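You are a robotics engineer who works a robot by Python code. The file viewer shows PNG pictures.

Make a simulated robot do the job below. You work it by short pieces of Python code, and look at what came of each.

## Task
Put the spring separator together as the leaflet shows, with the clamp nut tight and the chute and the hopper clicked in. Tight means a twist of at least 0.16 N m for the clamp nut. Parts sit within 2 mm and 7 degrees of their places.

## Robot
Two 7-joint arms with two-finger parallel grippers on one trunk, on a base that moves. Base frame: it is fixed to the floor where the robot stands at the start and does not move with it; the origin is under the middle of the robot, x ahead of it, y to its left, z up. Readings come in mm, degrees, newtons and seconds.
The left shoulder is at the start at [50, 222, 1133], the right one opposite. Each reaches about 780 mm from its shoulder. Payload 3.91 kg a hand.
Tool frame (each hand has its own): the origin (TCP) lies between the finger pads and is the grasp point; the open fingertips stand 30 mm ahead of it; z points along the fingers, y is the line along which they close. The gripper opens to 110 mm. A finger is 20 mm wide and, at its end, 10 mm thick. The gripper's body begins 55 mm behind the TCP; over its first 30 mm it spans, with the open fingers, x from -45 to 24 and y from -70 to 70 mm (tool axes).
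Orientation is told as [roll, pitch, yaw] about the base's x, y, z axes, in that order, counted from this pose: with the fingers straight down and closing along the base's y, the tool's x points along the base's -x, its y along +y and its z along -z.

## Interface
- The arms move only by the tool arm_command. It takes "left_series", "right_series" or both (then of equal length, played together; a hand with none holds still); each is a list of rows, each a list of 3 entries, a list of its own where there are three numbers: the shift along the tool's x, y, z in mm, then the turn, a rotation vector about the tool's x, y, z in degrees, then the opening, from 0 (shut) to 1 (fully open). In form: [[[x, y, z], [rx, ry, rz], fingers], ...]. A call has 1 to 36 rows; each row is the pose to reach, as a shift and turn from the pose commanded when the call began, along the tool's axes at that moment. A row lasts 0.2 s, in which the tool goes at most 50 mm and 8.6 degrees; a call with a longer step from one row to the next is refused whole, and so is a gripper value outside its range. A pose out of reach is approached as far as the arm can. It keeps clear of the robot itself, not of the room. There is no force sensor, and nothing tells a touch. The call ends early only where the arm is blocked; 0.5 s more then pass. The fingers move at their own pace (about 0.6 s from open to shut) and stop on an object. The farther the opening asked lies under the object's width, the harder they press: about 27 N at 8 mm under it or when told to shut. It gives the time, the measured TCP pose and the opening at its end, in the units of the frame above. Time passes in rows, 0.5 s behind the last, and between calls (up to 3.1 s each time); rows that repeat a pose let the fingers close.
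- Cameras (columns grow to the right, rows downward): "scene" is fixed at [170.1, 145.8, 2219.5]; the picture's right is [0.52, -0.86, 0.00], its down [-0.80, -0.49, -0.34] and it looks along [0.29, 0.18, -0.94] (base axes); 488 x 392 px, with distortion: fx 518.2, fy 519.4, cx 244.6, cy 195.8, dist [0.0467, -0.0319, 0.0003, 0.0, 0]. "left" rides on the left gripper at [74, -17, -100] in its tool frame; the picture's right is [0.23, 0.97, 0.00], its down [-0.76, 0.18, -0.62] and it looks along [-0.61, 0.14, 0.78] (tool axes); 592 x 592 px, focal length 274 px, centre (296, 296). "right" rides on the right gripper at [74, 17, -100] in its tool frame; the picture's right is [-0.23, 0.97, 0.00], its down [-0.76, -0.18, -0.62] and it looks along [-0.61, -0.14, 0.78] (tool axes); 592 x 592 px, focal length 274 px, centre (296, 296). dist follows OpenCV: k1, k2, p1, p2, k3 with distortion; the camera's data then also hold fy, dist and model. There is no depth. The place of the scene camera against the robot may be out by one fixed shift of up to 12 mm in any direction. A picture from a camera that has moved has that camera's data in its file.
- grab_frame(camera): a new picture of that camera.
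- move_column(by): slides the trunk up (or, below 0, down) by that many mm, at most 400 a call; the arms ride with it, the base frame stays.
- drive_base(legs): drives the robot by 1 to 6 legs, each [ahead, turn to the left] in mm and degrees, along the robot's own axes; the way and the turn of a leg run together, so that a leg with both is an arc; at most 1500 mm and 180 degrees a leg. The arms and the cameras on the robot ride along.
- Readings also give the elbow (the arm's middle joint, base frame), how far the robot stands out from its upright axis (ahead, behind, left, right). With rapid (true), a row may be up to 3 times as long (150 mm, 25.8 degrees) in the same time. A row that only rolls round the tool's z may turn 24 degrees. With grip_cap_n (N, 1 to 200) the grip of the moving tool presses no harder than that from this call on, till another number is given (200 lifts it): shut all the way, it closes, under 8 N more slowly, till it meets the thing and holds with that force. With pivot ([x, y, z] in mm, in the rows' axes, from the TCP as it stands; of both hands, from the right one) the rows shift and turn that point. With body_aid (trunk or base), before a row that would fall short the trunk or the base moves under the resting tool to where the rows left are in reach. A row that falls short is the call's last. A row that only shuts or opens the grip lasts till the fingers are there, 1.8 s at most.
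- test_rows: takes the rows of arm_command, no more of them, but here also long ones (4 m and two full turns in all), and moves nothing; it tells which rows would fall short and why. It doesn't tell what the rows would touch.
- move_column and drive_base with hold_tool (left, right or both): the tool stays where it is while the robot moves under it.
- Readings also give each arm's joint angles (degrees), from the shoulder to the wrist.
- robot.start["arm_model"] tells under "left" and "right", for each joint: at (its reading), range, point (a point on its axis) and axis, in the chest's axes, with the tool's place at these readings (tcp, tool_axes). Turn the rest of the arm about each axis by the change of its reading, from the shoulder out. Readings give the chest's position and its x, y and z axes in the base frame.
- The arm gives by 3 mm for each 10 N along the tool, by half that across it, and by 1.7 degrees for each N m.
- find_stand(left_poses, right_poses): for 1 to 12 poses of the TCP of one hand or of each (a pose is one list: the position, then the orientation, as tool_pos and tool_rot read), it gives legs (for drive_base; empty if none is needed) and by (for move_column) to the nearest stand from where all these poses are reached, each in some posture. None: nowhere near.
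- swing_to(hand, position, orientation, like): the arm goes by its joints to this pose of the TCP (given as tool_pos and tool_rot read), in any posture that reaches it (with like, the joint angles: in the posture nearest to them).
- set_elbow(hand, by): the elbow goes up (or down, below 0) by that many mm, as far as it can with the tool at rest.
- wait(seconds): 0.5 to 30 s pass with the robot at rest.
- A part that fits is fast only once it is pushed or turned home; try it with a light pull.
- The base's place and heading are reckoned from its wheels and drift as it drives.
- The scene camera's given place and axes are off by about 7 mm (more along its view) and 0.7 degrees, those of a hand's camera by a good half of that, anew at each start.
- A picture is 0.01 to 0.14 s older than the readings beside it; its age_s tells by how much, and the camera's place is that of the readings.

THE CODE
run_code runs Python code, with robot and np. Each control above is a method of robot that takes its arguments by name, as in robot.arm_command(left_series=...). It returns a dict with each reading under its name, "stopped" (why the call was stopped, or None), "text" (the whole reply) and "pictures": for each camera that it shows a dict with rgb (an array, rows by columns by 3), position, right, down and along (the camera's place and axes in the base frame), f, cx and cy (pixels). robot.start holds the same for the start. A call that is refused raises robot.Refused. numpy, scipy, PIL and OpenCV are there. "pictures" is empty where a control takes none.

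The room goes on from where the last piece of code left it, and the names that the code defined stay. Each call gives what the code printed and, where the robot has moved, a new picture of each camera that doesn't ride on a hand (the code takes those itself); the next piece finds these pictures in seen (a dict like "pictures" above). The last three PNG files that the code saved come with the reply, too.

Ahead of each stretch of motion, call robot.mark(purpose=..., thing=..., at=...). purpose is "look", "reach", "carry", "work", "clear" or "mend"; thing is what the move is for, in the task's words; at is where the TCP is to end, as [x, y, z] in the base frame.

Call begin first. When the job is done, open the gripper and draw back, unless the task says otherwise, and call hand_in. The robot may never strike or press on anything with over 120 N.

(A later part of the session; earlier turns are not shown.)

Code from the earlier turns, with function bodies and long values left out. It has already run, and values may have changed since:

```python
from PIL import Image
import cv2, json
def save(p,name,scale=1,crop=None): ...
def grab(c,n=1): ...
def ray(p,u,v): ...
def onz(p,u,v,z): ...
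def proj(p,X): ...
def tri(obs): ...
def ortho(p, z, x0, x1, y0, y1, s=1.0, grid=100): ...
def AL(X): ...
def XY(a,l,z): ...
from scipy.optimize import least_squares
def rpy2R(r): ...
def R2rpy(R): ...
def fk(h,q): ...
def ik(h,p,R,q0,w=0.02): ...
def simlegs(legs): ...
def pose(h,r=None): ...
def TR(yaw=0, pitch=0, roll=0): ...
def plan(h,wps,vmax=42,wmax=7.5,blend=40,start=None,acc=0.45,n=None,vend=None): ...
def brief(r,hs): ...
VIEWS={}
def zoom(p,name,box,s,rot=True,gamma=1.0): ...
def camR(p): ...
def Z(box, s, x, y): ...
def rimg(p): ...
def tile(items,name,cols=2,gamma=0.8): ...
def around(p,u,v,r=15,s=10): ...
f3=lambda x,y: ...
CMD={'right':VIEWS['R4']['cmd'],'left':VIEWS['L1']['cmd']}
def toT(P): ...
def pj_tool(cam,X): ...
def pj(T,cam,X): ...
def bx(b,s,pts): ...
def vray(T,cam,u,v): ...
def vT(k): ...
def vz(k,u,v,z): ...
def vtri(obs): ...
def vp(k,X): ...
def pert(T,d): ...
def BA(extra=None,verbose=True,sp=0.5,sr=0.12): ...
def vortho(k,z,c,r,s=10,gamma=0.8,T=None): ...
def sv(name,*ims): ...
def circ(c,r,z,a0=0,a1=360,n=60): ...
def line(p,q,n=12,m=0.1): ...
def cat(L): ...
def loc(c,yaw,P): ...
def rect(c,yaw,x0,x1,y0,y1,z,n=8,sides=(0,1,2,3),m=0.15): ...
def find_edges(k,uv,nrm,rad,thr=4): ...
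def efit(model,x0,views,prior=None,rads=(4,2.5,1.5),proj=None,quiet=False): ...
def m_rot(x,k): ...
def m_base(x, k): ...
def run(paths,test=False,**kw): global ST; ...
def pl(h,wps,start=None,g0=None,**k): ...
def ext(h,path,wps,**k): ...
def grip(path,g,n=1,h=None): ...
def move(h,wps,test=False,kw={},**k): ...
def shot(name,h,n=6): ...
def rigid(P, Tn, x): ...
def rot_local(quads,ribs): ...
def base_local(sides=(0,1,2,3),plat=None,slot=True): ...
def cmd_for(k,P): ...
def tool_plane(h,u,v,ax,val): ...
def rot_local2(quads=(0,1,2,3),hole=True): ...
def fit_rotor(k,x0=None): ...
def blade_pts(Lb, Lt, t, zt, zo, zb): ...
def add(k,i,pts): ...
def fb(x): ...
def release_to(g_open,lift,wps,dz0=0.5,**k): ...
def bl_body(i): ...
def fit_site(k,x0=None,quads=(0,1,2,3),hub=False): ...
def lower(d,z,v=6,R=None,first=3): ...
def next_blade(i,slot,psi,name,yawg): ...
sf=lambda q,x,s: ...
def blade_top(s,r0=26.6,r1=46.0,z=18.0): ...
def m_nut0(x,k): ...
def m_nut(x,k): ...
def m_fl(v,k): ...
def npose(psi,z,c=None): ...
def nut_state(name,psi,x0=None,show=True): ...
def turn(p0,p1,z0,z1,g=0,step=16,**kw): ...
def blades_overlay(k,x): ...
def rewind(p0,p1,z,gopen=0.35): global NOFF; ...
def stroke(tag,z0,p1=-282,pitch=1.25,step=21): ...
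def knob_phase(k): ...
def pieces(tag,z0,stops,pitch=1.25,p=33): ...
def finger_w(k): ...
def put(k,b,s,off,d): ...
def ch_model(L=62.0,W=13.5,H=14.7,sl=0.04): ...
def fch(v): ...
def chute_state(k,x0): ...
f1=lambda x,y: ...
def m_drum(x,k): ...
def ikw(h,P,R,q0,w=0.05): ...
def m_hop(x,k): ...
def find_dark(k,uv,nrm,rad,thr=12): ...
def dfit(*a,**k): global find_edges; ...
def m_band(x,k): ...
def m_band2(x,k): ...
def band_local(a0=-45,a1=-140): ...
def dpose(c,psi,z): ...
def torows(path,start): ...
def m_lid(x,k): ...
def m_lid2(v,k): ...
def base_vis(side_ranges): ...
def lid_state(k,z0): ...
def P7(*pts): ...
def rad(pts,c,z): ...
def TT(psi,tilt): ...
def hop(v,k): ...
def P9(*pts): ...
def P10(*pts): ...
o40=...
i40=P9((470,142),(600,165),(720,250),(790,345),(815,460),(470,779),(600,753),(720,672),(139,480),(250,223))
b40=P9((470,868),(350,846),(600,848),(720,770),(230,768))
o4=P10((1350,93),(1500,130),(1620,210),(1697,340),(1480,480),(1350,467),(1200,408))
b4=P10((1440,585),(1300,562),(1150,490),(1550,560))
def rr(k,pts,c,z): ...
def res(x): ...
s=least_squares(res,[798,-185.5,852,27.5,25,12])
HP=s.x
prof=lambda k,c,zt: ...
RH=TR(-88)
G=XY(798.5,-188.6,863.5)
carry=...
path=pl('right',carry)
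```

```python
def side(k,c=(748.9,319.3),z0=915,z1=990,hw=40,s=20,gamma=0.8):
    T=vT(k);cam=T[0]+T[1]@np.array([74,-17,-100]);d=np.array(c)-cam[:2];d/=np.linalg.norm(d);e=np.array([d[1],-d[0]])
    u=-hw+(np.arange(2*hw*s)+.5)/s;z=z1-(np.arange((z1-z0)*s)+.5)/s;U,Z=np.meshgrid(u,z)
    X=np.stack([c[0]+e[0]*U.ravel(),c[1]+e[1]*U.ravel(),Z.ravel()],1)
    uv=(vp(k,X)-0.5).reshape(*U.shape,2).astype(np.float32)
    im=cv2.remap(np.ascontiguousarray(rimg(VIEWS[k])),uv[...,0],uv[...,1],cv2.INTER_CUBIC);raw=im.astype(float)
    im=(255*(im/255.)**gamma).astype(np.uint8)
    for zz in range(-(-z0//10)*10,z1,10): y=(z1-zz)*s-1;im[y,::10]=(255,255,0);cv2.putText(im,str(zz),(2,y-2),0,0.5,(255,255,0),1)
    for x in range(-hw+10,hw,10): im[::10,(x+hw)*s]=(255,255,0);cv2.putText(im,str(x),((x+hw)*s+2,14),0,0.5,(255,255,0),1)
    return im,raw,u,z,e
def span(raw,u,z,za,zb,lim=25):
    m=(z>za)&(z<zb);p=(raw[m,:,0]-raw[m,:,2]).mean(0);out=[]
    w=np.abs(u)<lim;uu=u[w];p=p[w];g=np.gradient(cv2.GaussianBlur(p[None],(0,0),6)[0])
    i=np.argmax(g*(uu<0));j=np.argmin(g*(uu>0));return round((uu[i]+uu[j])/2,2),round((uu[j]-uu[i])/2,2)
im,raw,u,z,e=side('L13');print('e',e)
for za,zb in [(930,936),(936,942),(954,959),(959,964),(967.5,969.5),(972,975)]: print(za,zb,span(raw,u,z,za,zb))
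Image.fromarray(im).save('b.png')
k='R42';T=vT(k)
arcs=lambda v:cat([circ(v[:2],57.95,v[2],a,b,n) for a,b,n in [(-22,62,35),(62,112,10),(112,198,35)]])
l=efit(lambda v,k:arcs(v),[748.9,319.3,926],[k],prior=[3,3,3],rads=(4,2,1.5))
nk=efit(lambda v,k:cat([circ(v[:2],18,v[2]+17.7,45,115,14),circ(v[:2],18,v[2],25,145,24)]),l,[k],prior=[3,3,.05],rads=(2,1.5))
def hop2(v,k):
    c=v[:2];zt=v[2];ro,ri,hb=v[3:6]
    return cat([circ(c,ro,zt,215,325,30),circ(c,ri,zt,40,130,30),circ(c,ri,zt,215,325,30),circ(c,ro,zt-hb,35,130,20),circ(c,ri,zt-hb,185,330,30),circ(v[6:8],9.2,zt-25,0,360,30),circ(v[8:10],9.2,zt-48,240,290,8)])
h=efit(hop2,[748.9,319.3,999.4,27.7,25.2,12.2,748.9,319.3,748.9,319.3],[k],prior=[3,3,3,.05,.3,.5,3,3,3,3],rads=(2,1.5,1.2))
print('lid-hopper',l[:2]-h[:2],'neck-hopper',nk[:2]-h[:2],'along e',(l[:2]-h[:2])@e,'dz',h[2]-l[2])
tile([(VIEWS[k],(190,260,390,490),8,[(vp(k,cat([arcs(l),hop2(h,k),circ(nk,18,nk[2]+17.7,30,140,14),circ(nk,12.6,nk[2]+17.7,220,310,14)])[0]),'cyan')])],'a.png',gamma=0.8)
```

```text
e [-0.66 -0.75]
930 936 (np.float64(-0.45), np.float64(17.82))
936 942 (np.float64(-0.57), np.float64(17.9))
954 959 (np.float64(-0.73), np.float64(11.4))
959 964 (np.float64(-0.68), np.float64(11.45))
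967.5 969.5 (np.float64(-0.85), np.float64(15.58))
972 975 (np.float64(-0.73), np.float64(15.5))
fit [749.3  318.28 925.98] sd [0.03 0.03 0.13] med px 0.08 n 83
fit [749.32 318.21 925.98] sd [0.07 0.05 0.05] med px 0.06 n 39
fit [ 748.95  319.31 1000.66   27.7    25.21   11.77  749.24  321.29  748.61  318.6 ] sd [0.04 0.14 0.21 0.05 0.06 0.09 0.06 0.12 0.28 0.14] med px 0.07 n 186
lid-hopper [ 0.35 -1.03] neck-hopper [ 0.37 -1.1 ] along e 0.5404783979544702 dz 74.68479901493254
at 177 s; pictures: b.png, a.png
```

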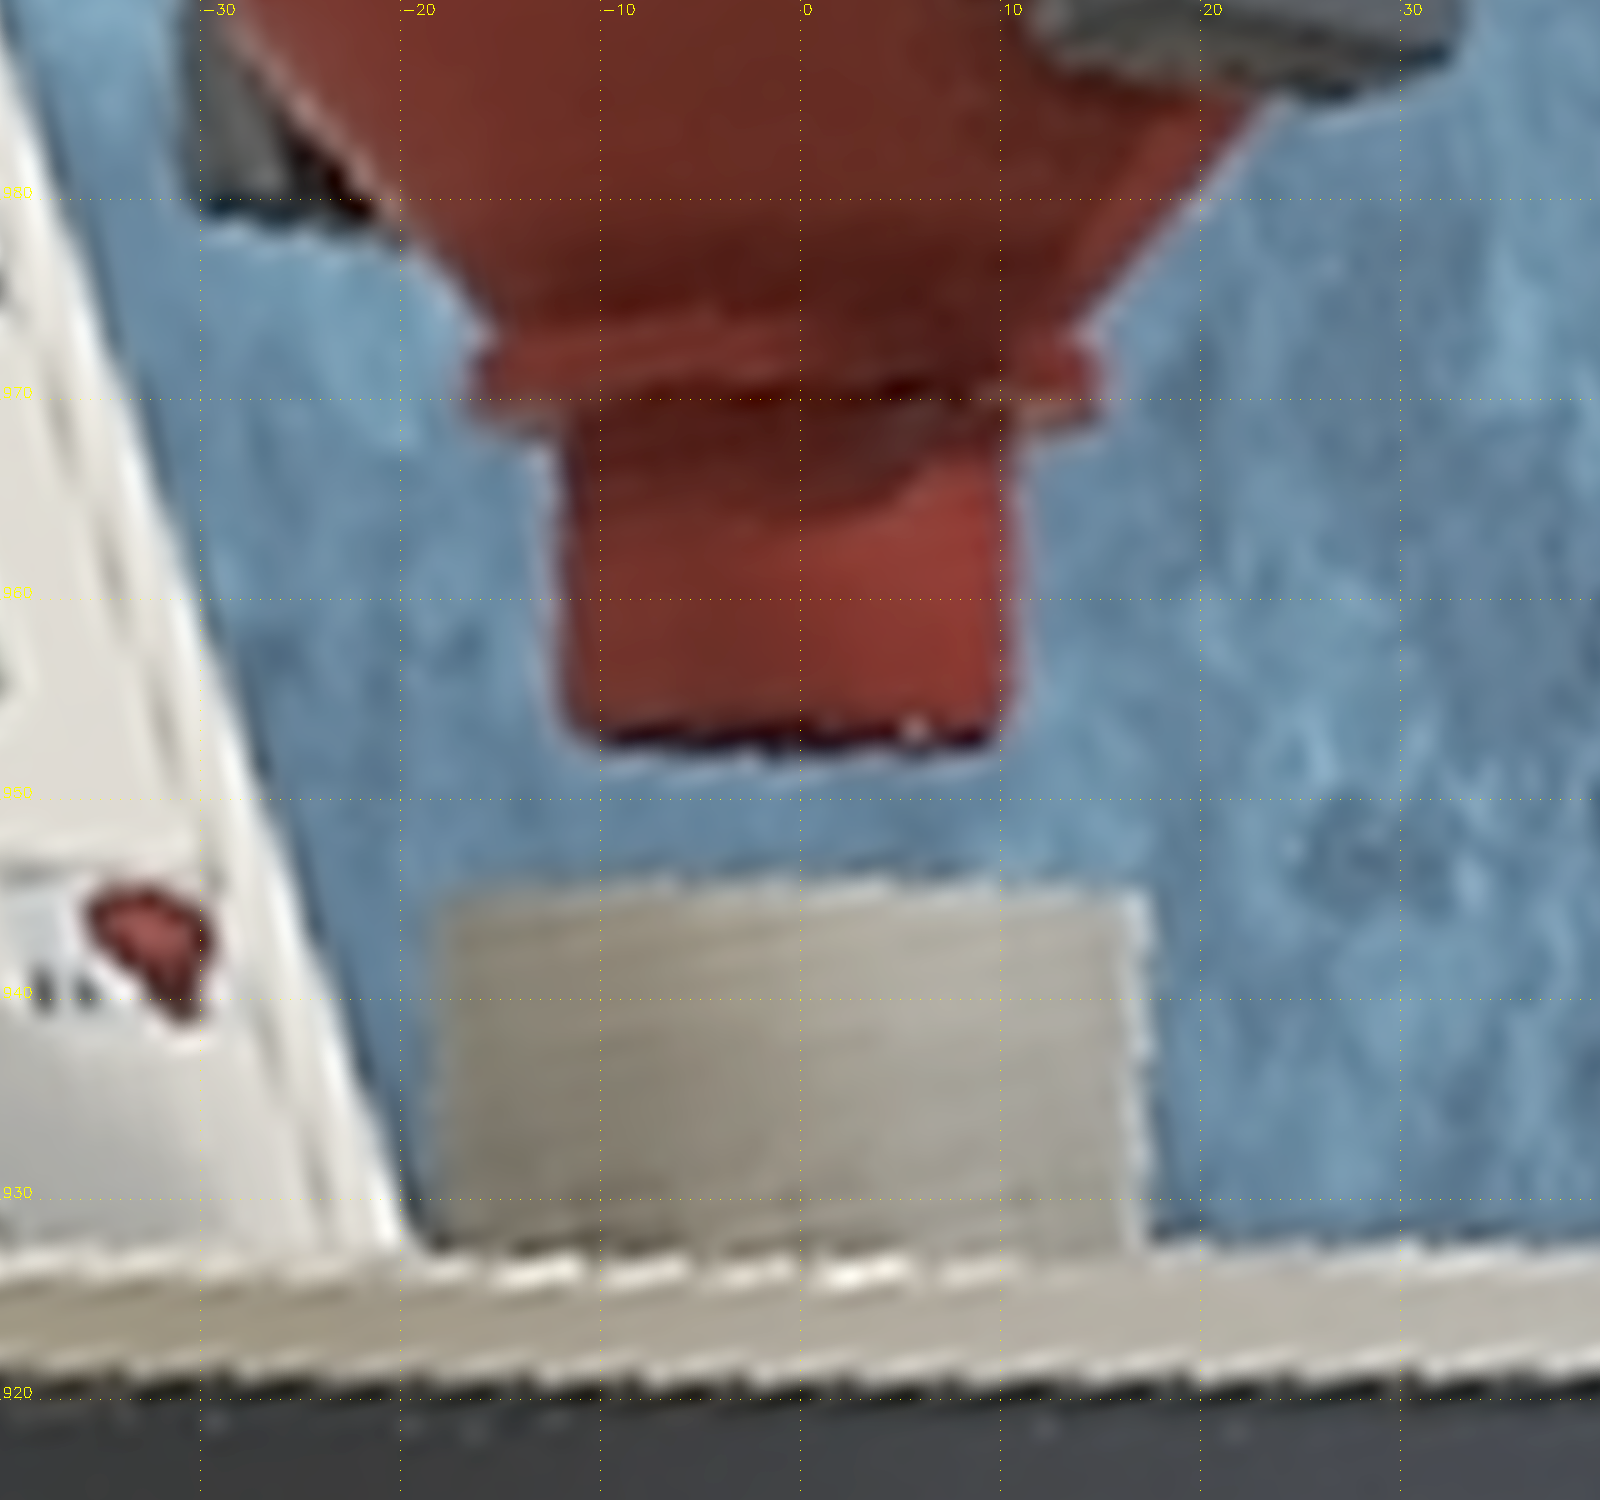

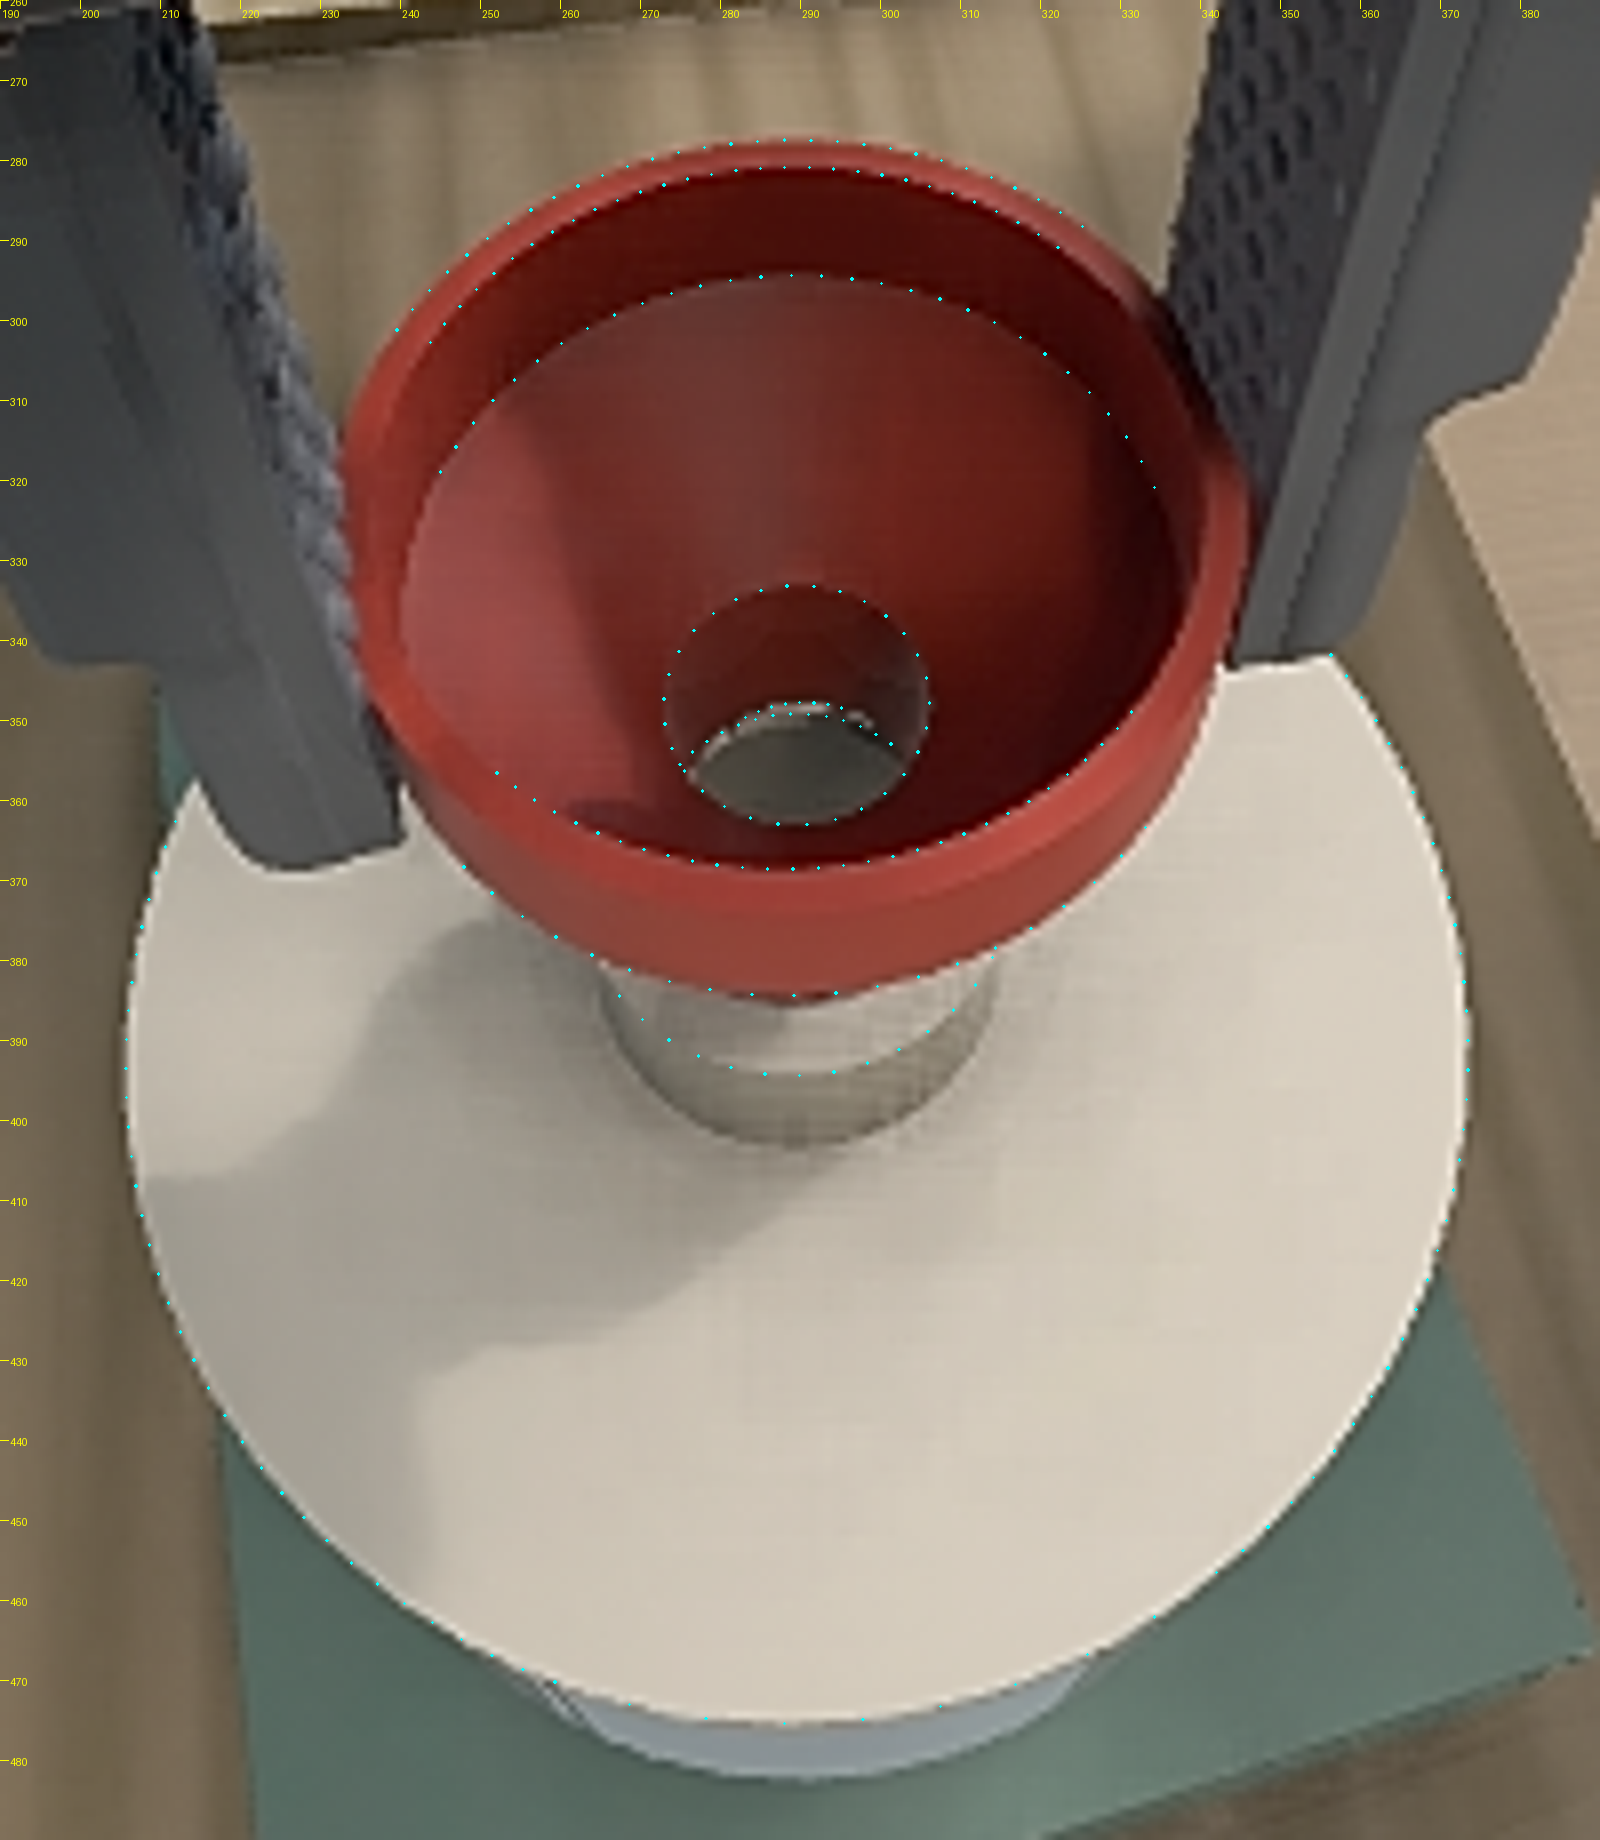

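```python
HA,HL=748.9+0.35,319.3-0.7
robot.mark(purpose='carry',thing='hopper',at=[float(x) for x in XY(HA,HL,995)])
path=[(XY(HA,HL,z),RH,0.0) for z in (1009,1005.5,1002,998.5,995)]
r=run({'right':path})
shot('R43','right');shot('L14','left')
im,raw,u,z,e=side('L14');Image.fromarray(im).save('b.png')
def hop_state(k,zt,zl=926):
    l=efit(lambda v,k:arcs(v),[749.3,318.5,zl],[k],prior=[3,3,3],rads=(4,2,1.5),quiet=True)
    T=vT(k)[0]
    h=efit(lambda v,k:hop2(np.r_[v,27.7,25.2,11.8,v[:2]+[.3,2],v[:2]+[-.3,-.7]],k),[T[0],T[1],zt],[k],prior=[3,3,3],rads=(3,1.5,1.2),quiet=True)
    print(k,'lid',l,'hopper',h,'hopper-tcp',h-T,'hopper-lid',h-l);return l,h
hop_state('R42',1000.6);l,h=hop_state('R43',983.6)
```

```text
right cmd [749.25 318.6  995.  ] yaw -88.0 read-cmd [0.52 0.2  2.6 ] fk-cmd [-0.79 -1.02  2.32] rot [0.1 0.  0. ] w 53.1 q [94.6, -6.7, -87.3, 54.4, -87.4, 94.3, -32.6]
5 rows t 178.1 stopped None chest z 1139.8
R42 lid [749.3  318.28 925.98] hopper [ 748.95  319.32 1000.68] hopper-tcp [  0.05   0.02 -11.32] hopper-lid [-0.35  1.03 74.7 ]
R43 lid [749.21 318.   924.57] hopper [749.3  318.62 983.68] hopper-tcp [  0.05   0.02 -11.32] hopper-lid [ 0.09  0.62 59.11]
at 178 s; pictures: scene, b.png
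```

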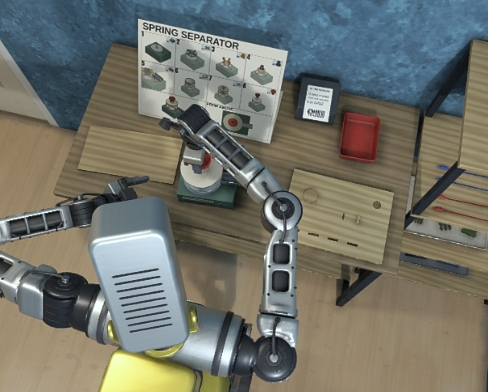

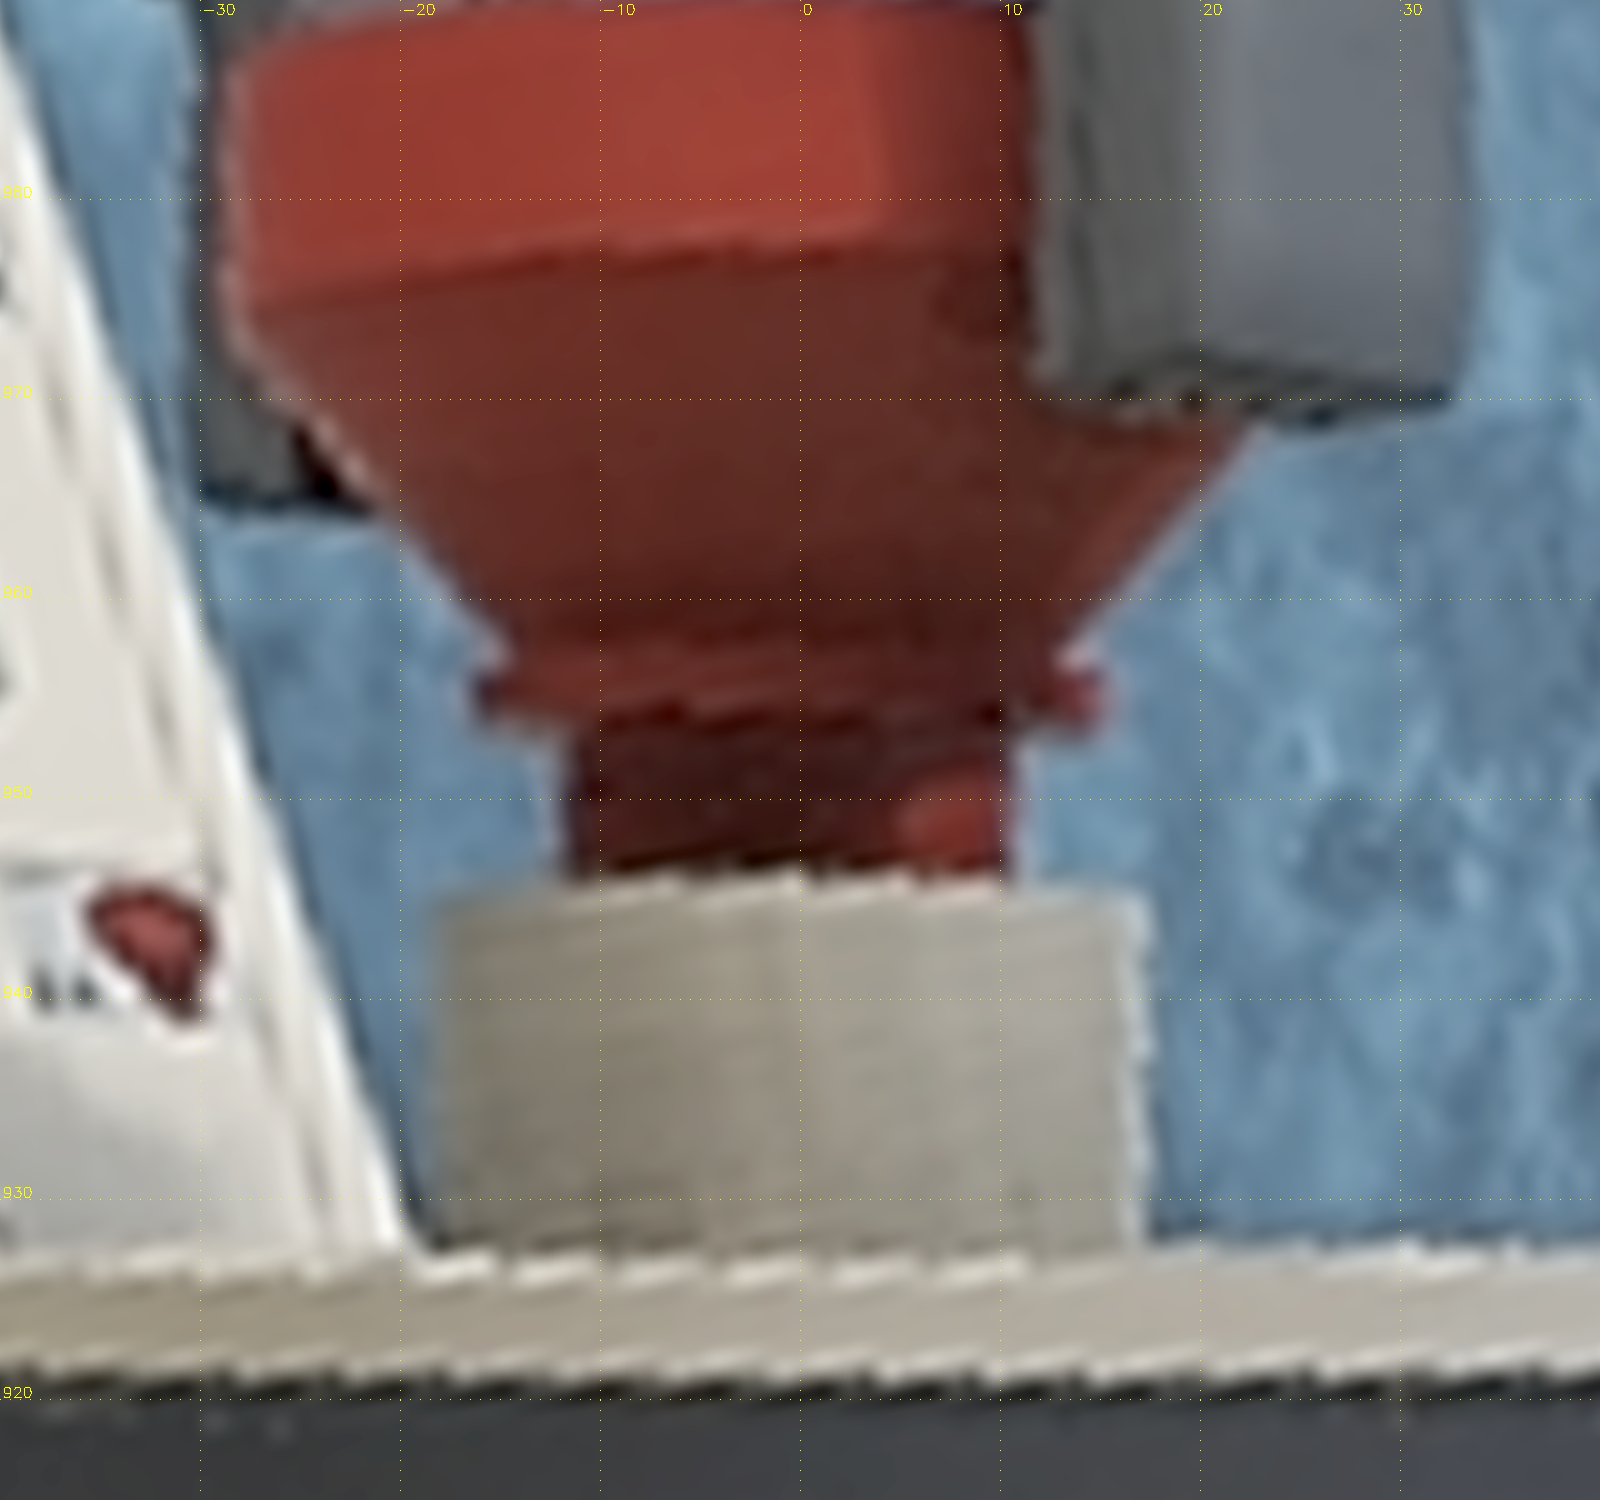

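```python
robot.mark(purpose='work',thing='hopper',at=[float(x) for x in XY(HA,HL,987)])
path=[(XY(HA,HL-0.15,z),RH,0.0) for z in (992,989,986,983,980.5,978.5)]
r=run({'right':path})
shot('R44','right');shot('L15','left')
im,raw,u,z,e=side('L15');Image.fromarray(im).save('b.png')
l,h=hop_state('R44',978.5-11.3,917)
```

```text
right cmd [749.25 318.45 978.5 ] yaw -88.0 read-cmd [-0.98  0.92 10.  ] fk-cmd [ 0.73  0.37 11.3 ] rot [ 0.31 -0.29 -0.5 ] w 53.1 q [93.7, -6.5, -87.8, 54.8, -88.1, 93.2, -32.1]
6 rows t 179.4 stopped None chest z 1140.6
R44 lid [749.03 317.65 916.51] hopper [749.28 318.44 967.57] hopper-tcp [  0.03  -0.01 -10.93] hopper-lid [ 0.24  0.78 51.06]
at 179 s; pictures: scene, b.png
```

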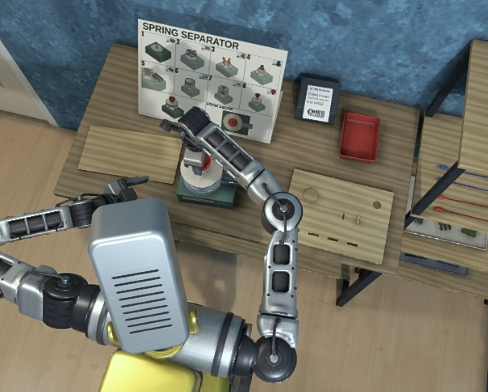

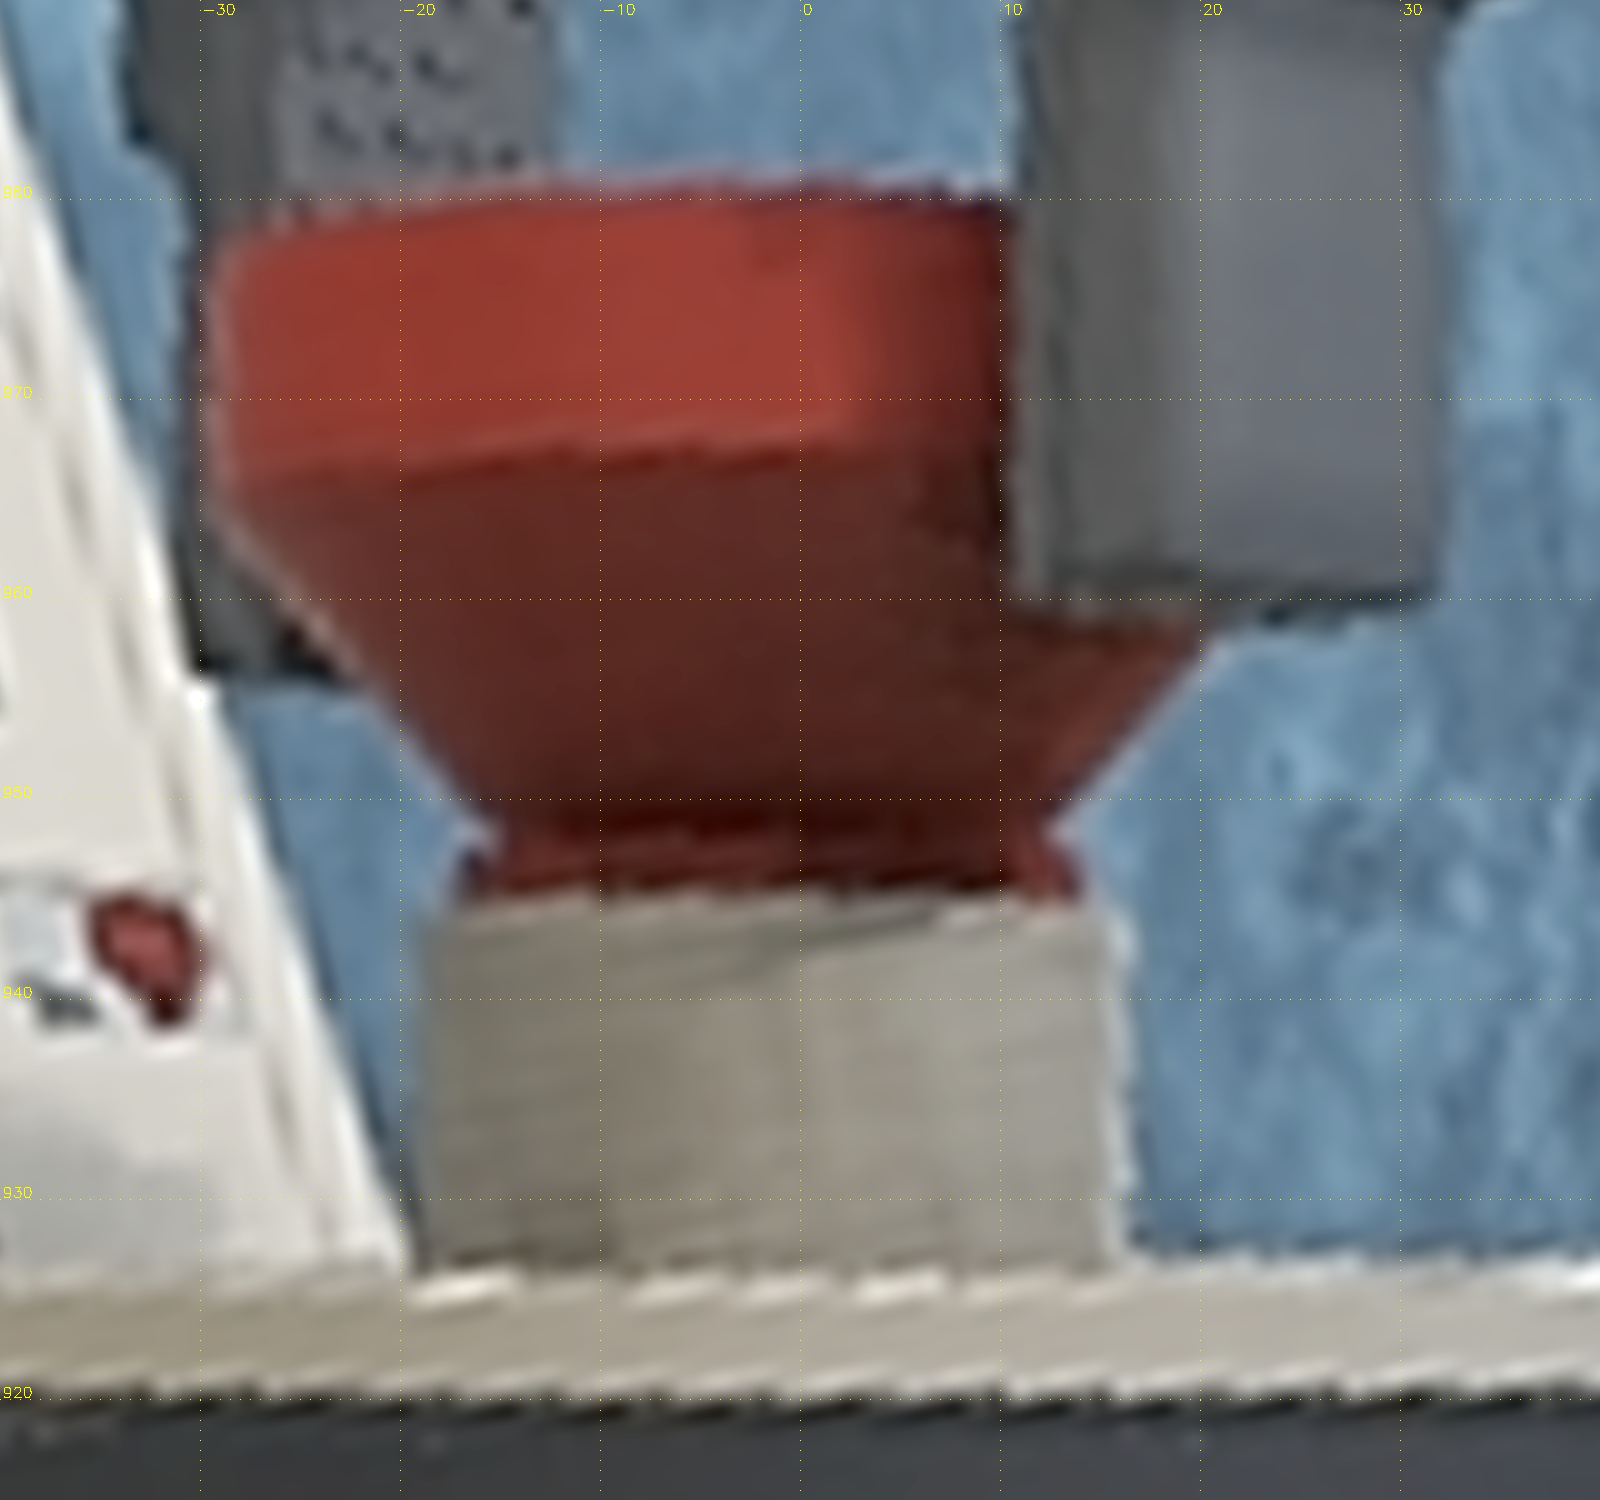

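```python
robot.mark(purpose='work',thing='hopper',at=[float(x) for x in XY(HA,HL,990)])
path=[(XY(HA-0.1,HL-0.35,z),RH,0.0) for z in (983,987,990.3)]
r=run({'right':path})
shot('R45','right');shot('L16','left')
ims=[side(k,z0=905,z1=985,hw=70,s=12)[0] for k in ('L14','L16')];Image.fromarray(np.concatenate(ims,0)).save('b.png')
l,h=hop_state('R45',990.3-11.1,928)
```

```text
right cmd [749.15 318.25 990.3 ] yaw -88.0 read-cmd [0.01 0.63 0.3 ] fk-cmd [ 0.58  0.12 -1.98] rot [-0.   0.1 -0.1] w 53.2 q [93.9, -6.6, -87.8, 54.7, -87.7, 93.7, -32.5]
3 rows t 180.3 stopped None chest z 1138.5
R45 lid [748.94 317.45 928.83] hopper [749.19 318.23 979.84] hopper-tcp [  0.04  -0.02 -10.46] hopper-lid [ 0.25  0.78 51.01]
at 180 s; pictures: scene, b.png
```

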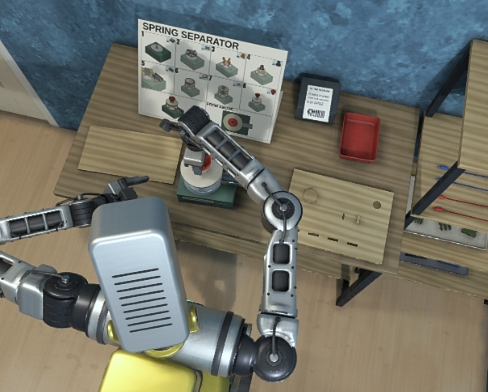

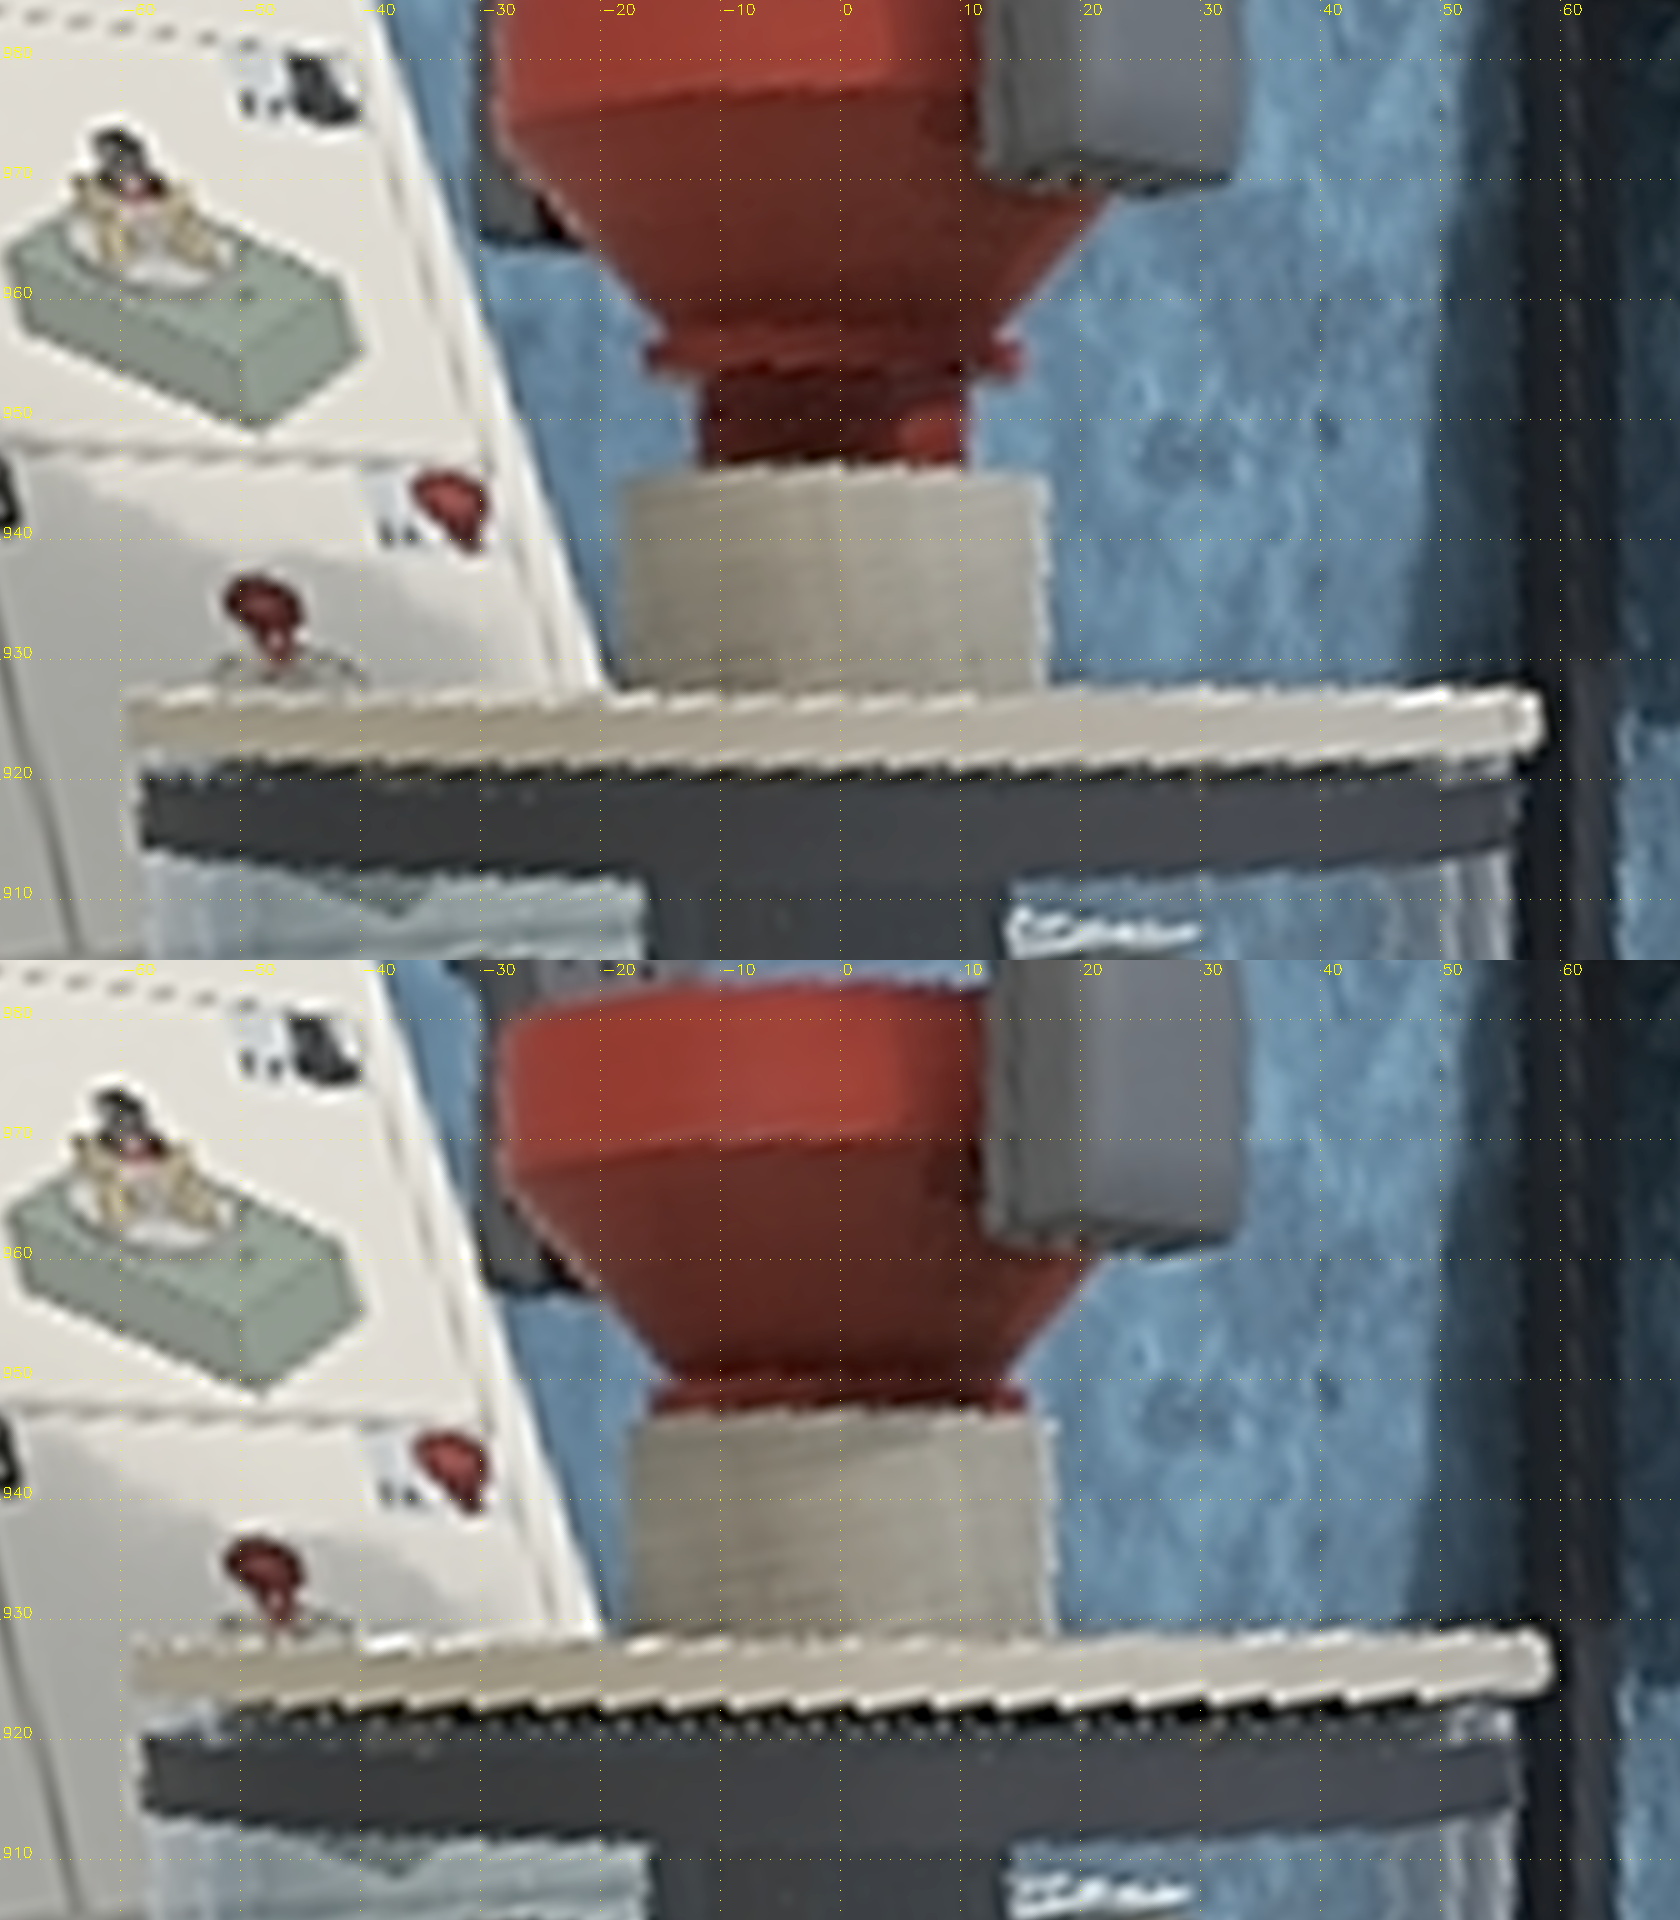

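```python
robot.mark(purpose='work',thing='hopper',at=[float(x) for x in XY(HA,HL,988)])
r=run({'right':[(XY(HA,HL-0.1,z),RH,0.0) for z in (988.6,987.2)]})
E=XY(660,110,1060)
robot.mark(purpose='clear',thing='hopper',at=[float(x) for x in E])
path=grip([(CMD['right'][0],RH,0.72)],0.72,0)
path=ext('right',path,[(XY(HA,HL,1040),RH,0.72),(E,TR(-60),1.0)])
print([np.round(AL(p),0).tolist()+[round(g,2)] for p,R,g in path])
t=run({'right':path},test=True)
if 'every row is in reach' in t['text']:
    r=run({'right':path})
    shot('R46','right');shot('L17','left')
    ims=[side(k,z0=905,z1=985,hw=70,s=12)[0] for k in ('L12','L17')];Image.fromarray(np.concatenate(ims,0)).save('b.png')
    tile([(VIEWS['L17'],(190,250,430,500),7)],'a.png',cols=1,gamma=0.75)
```

```text
right cmd [749.25 318.5  987.2 ] yaw -88.0 read-cmd [0.5  0.93 1.5 ] fk-cmd [ 0.87 -0.33  0.38] rot [ 0.2   0.01 -0.1 ] w 53.2 q [93.8, -6.5, -87.9, 54.9, -87.9, 93.4, -32.3]
2 rows t 180.9 stopped None chest z 1138.8
[[749.0, 318.0, 987.0, 0.72], [749.0, 319.0, 1002.0, 0.72], [745.0, 309.0, 1038.0, 0.72], [732.0, 278.0, 1044.0, 0.77], [715.0, 238.0, 1048.0, 0.83], [698.0, 199.0, 1051.0, 0.88], [681.0, 160.0, 1055.0, 0.93], [666.0, 123.0, 1059.0, 0.98], [660.0, 110.0, 1060.0, 1.0]]
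9 rows every row is in reach
right cmd [ 660.  110. 1060.] yaw -60.0 read-cmd [ 0.22  0.27 -1.2 ] fk-cmd [ 0.06 -1.23 -0.3 ] rot [ 0.06 -0.31  0.  ] w 107.7 q [101.4, 38.4, -83.2, 104.4, -77.9, 100.8, -54.2]
9 rows t 183.4 stopped None chest z 1139.4
at 183 s; pictures: scene, b.png, a.png
```

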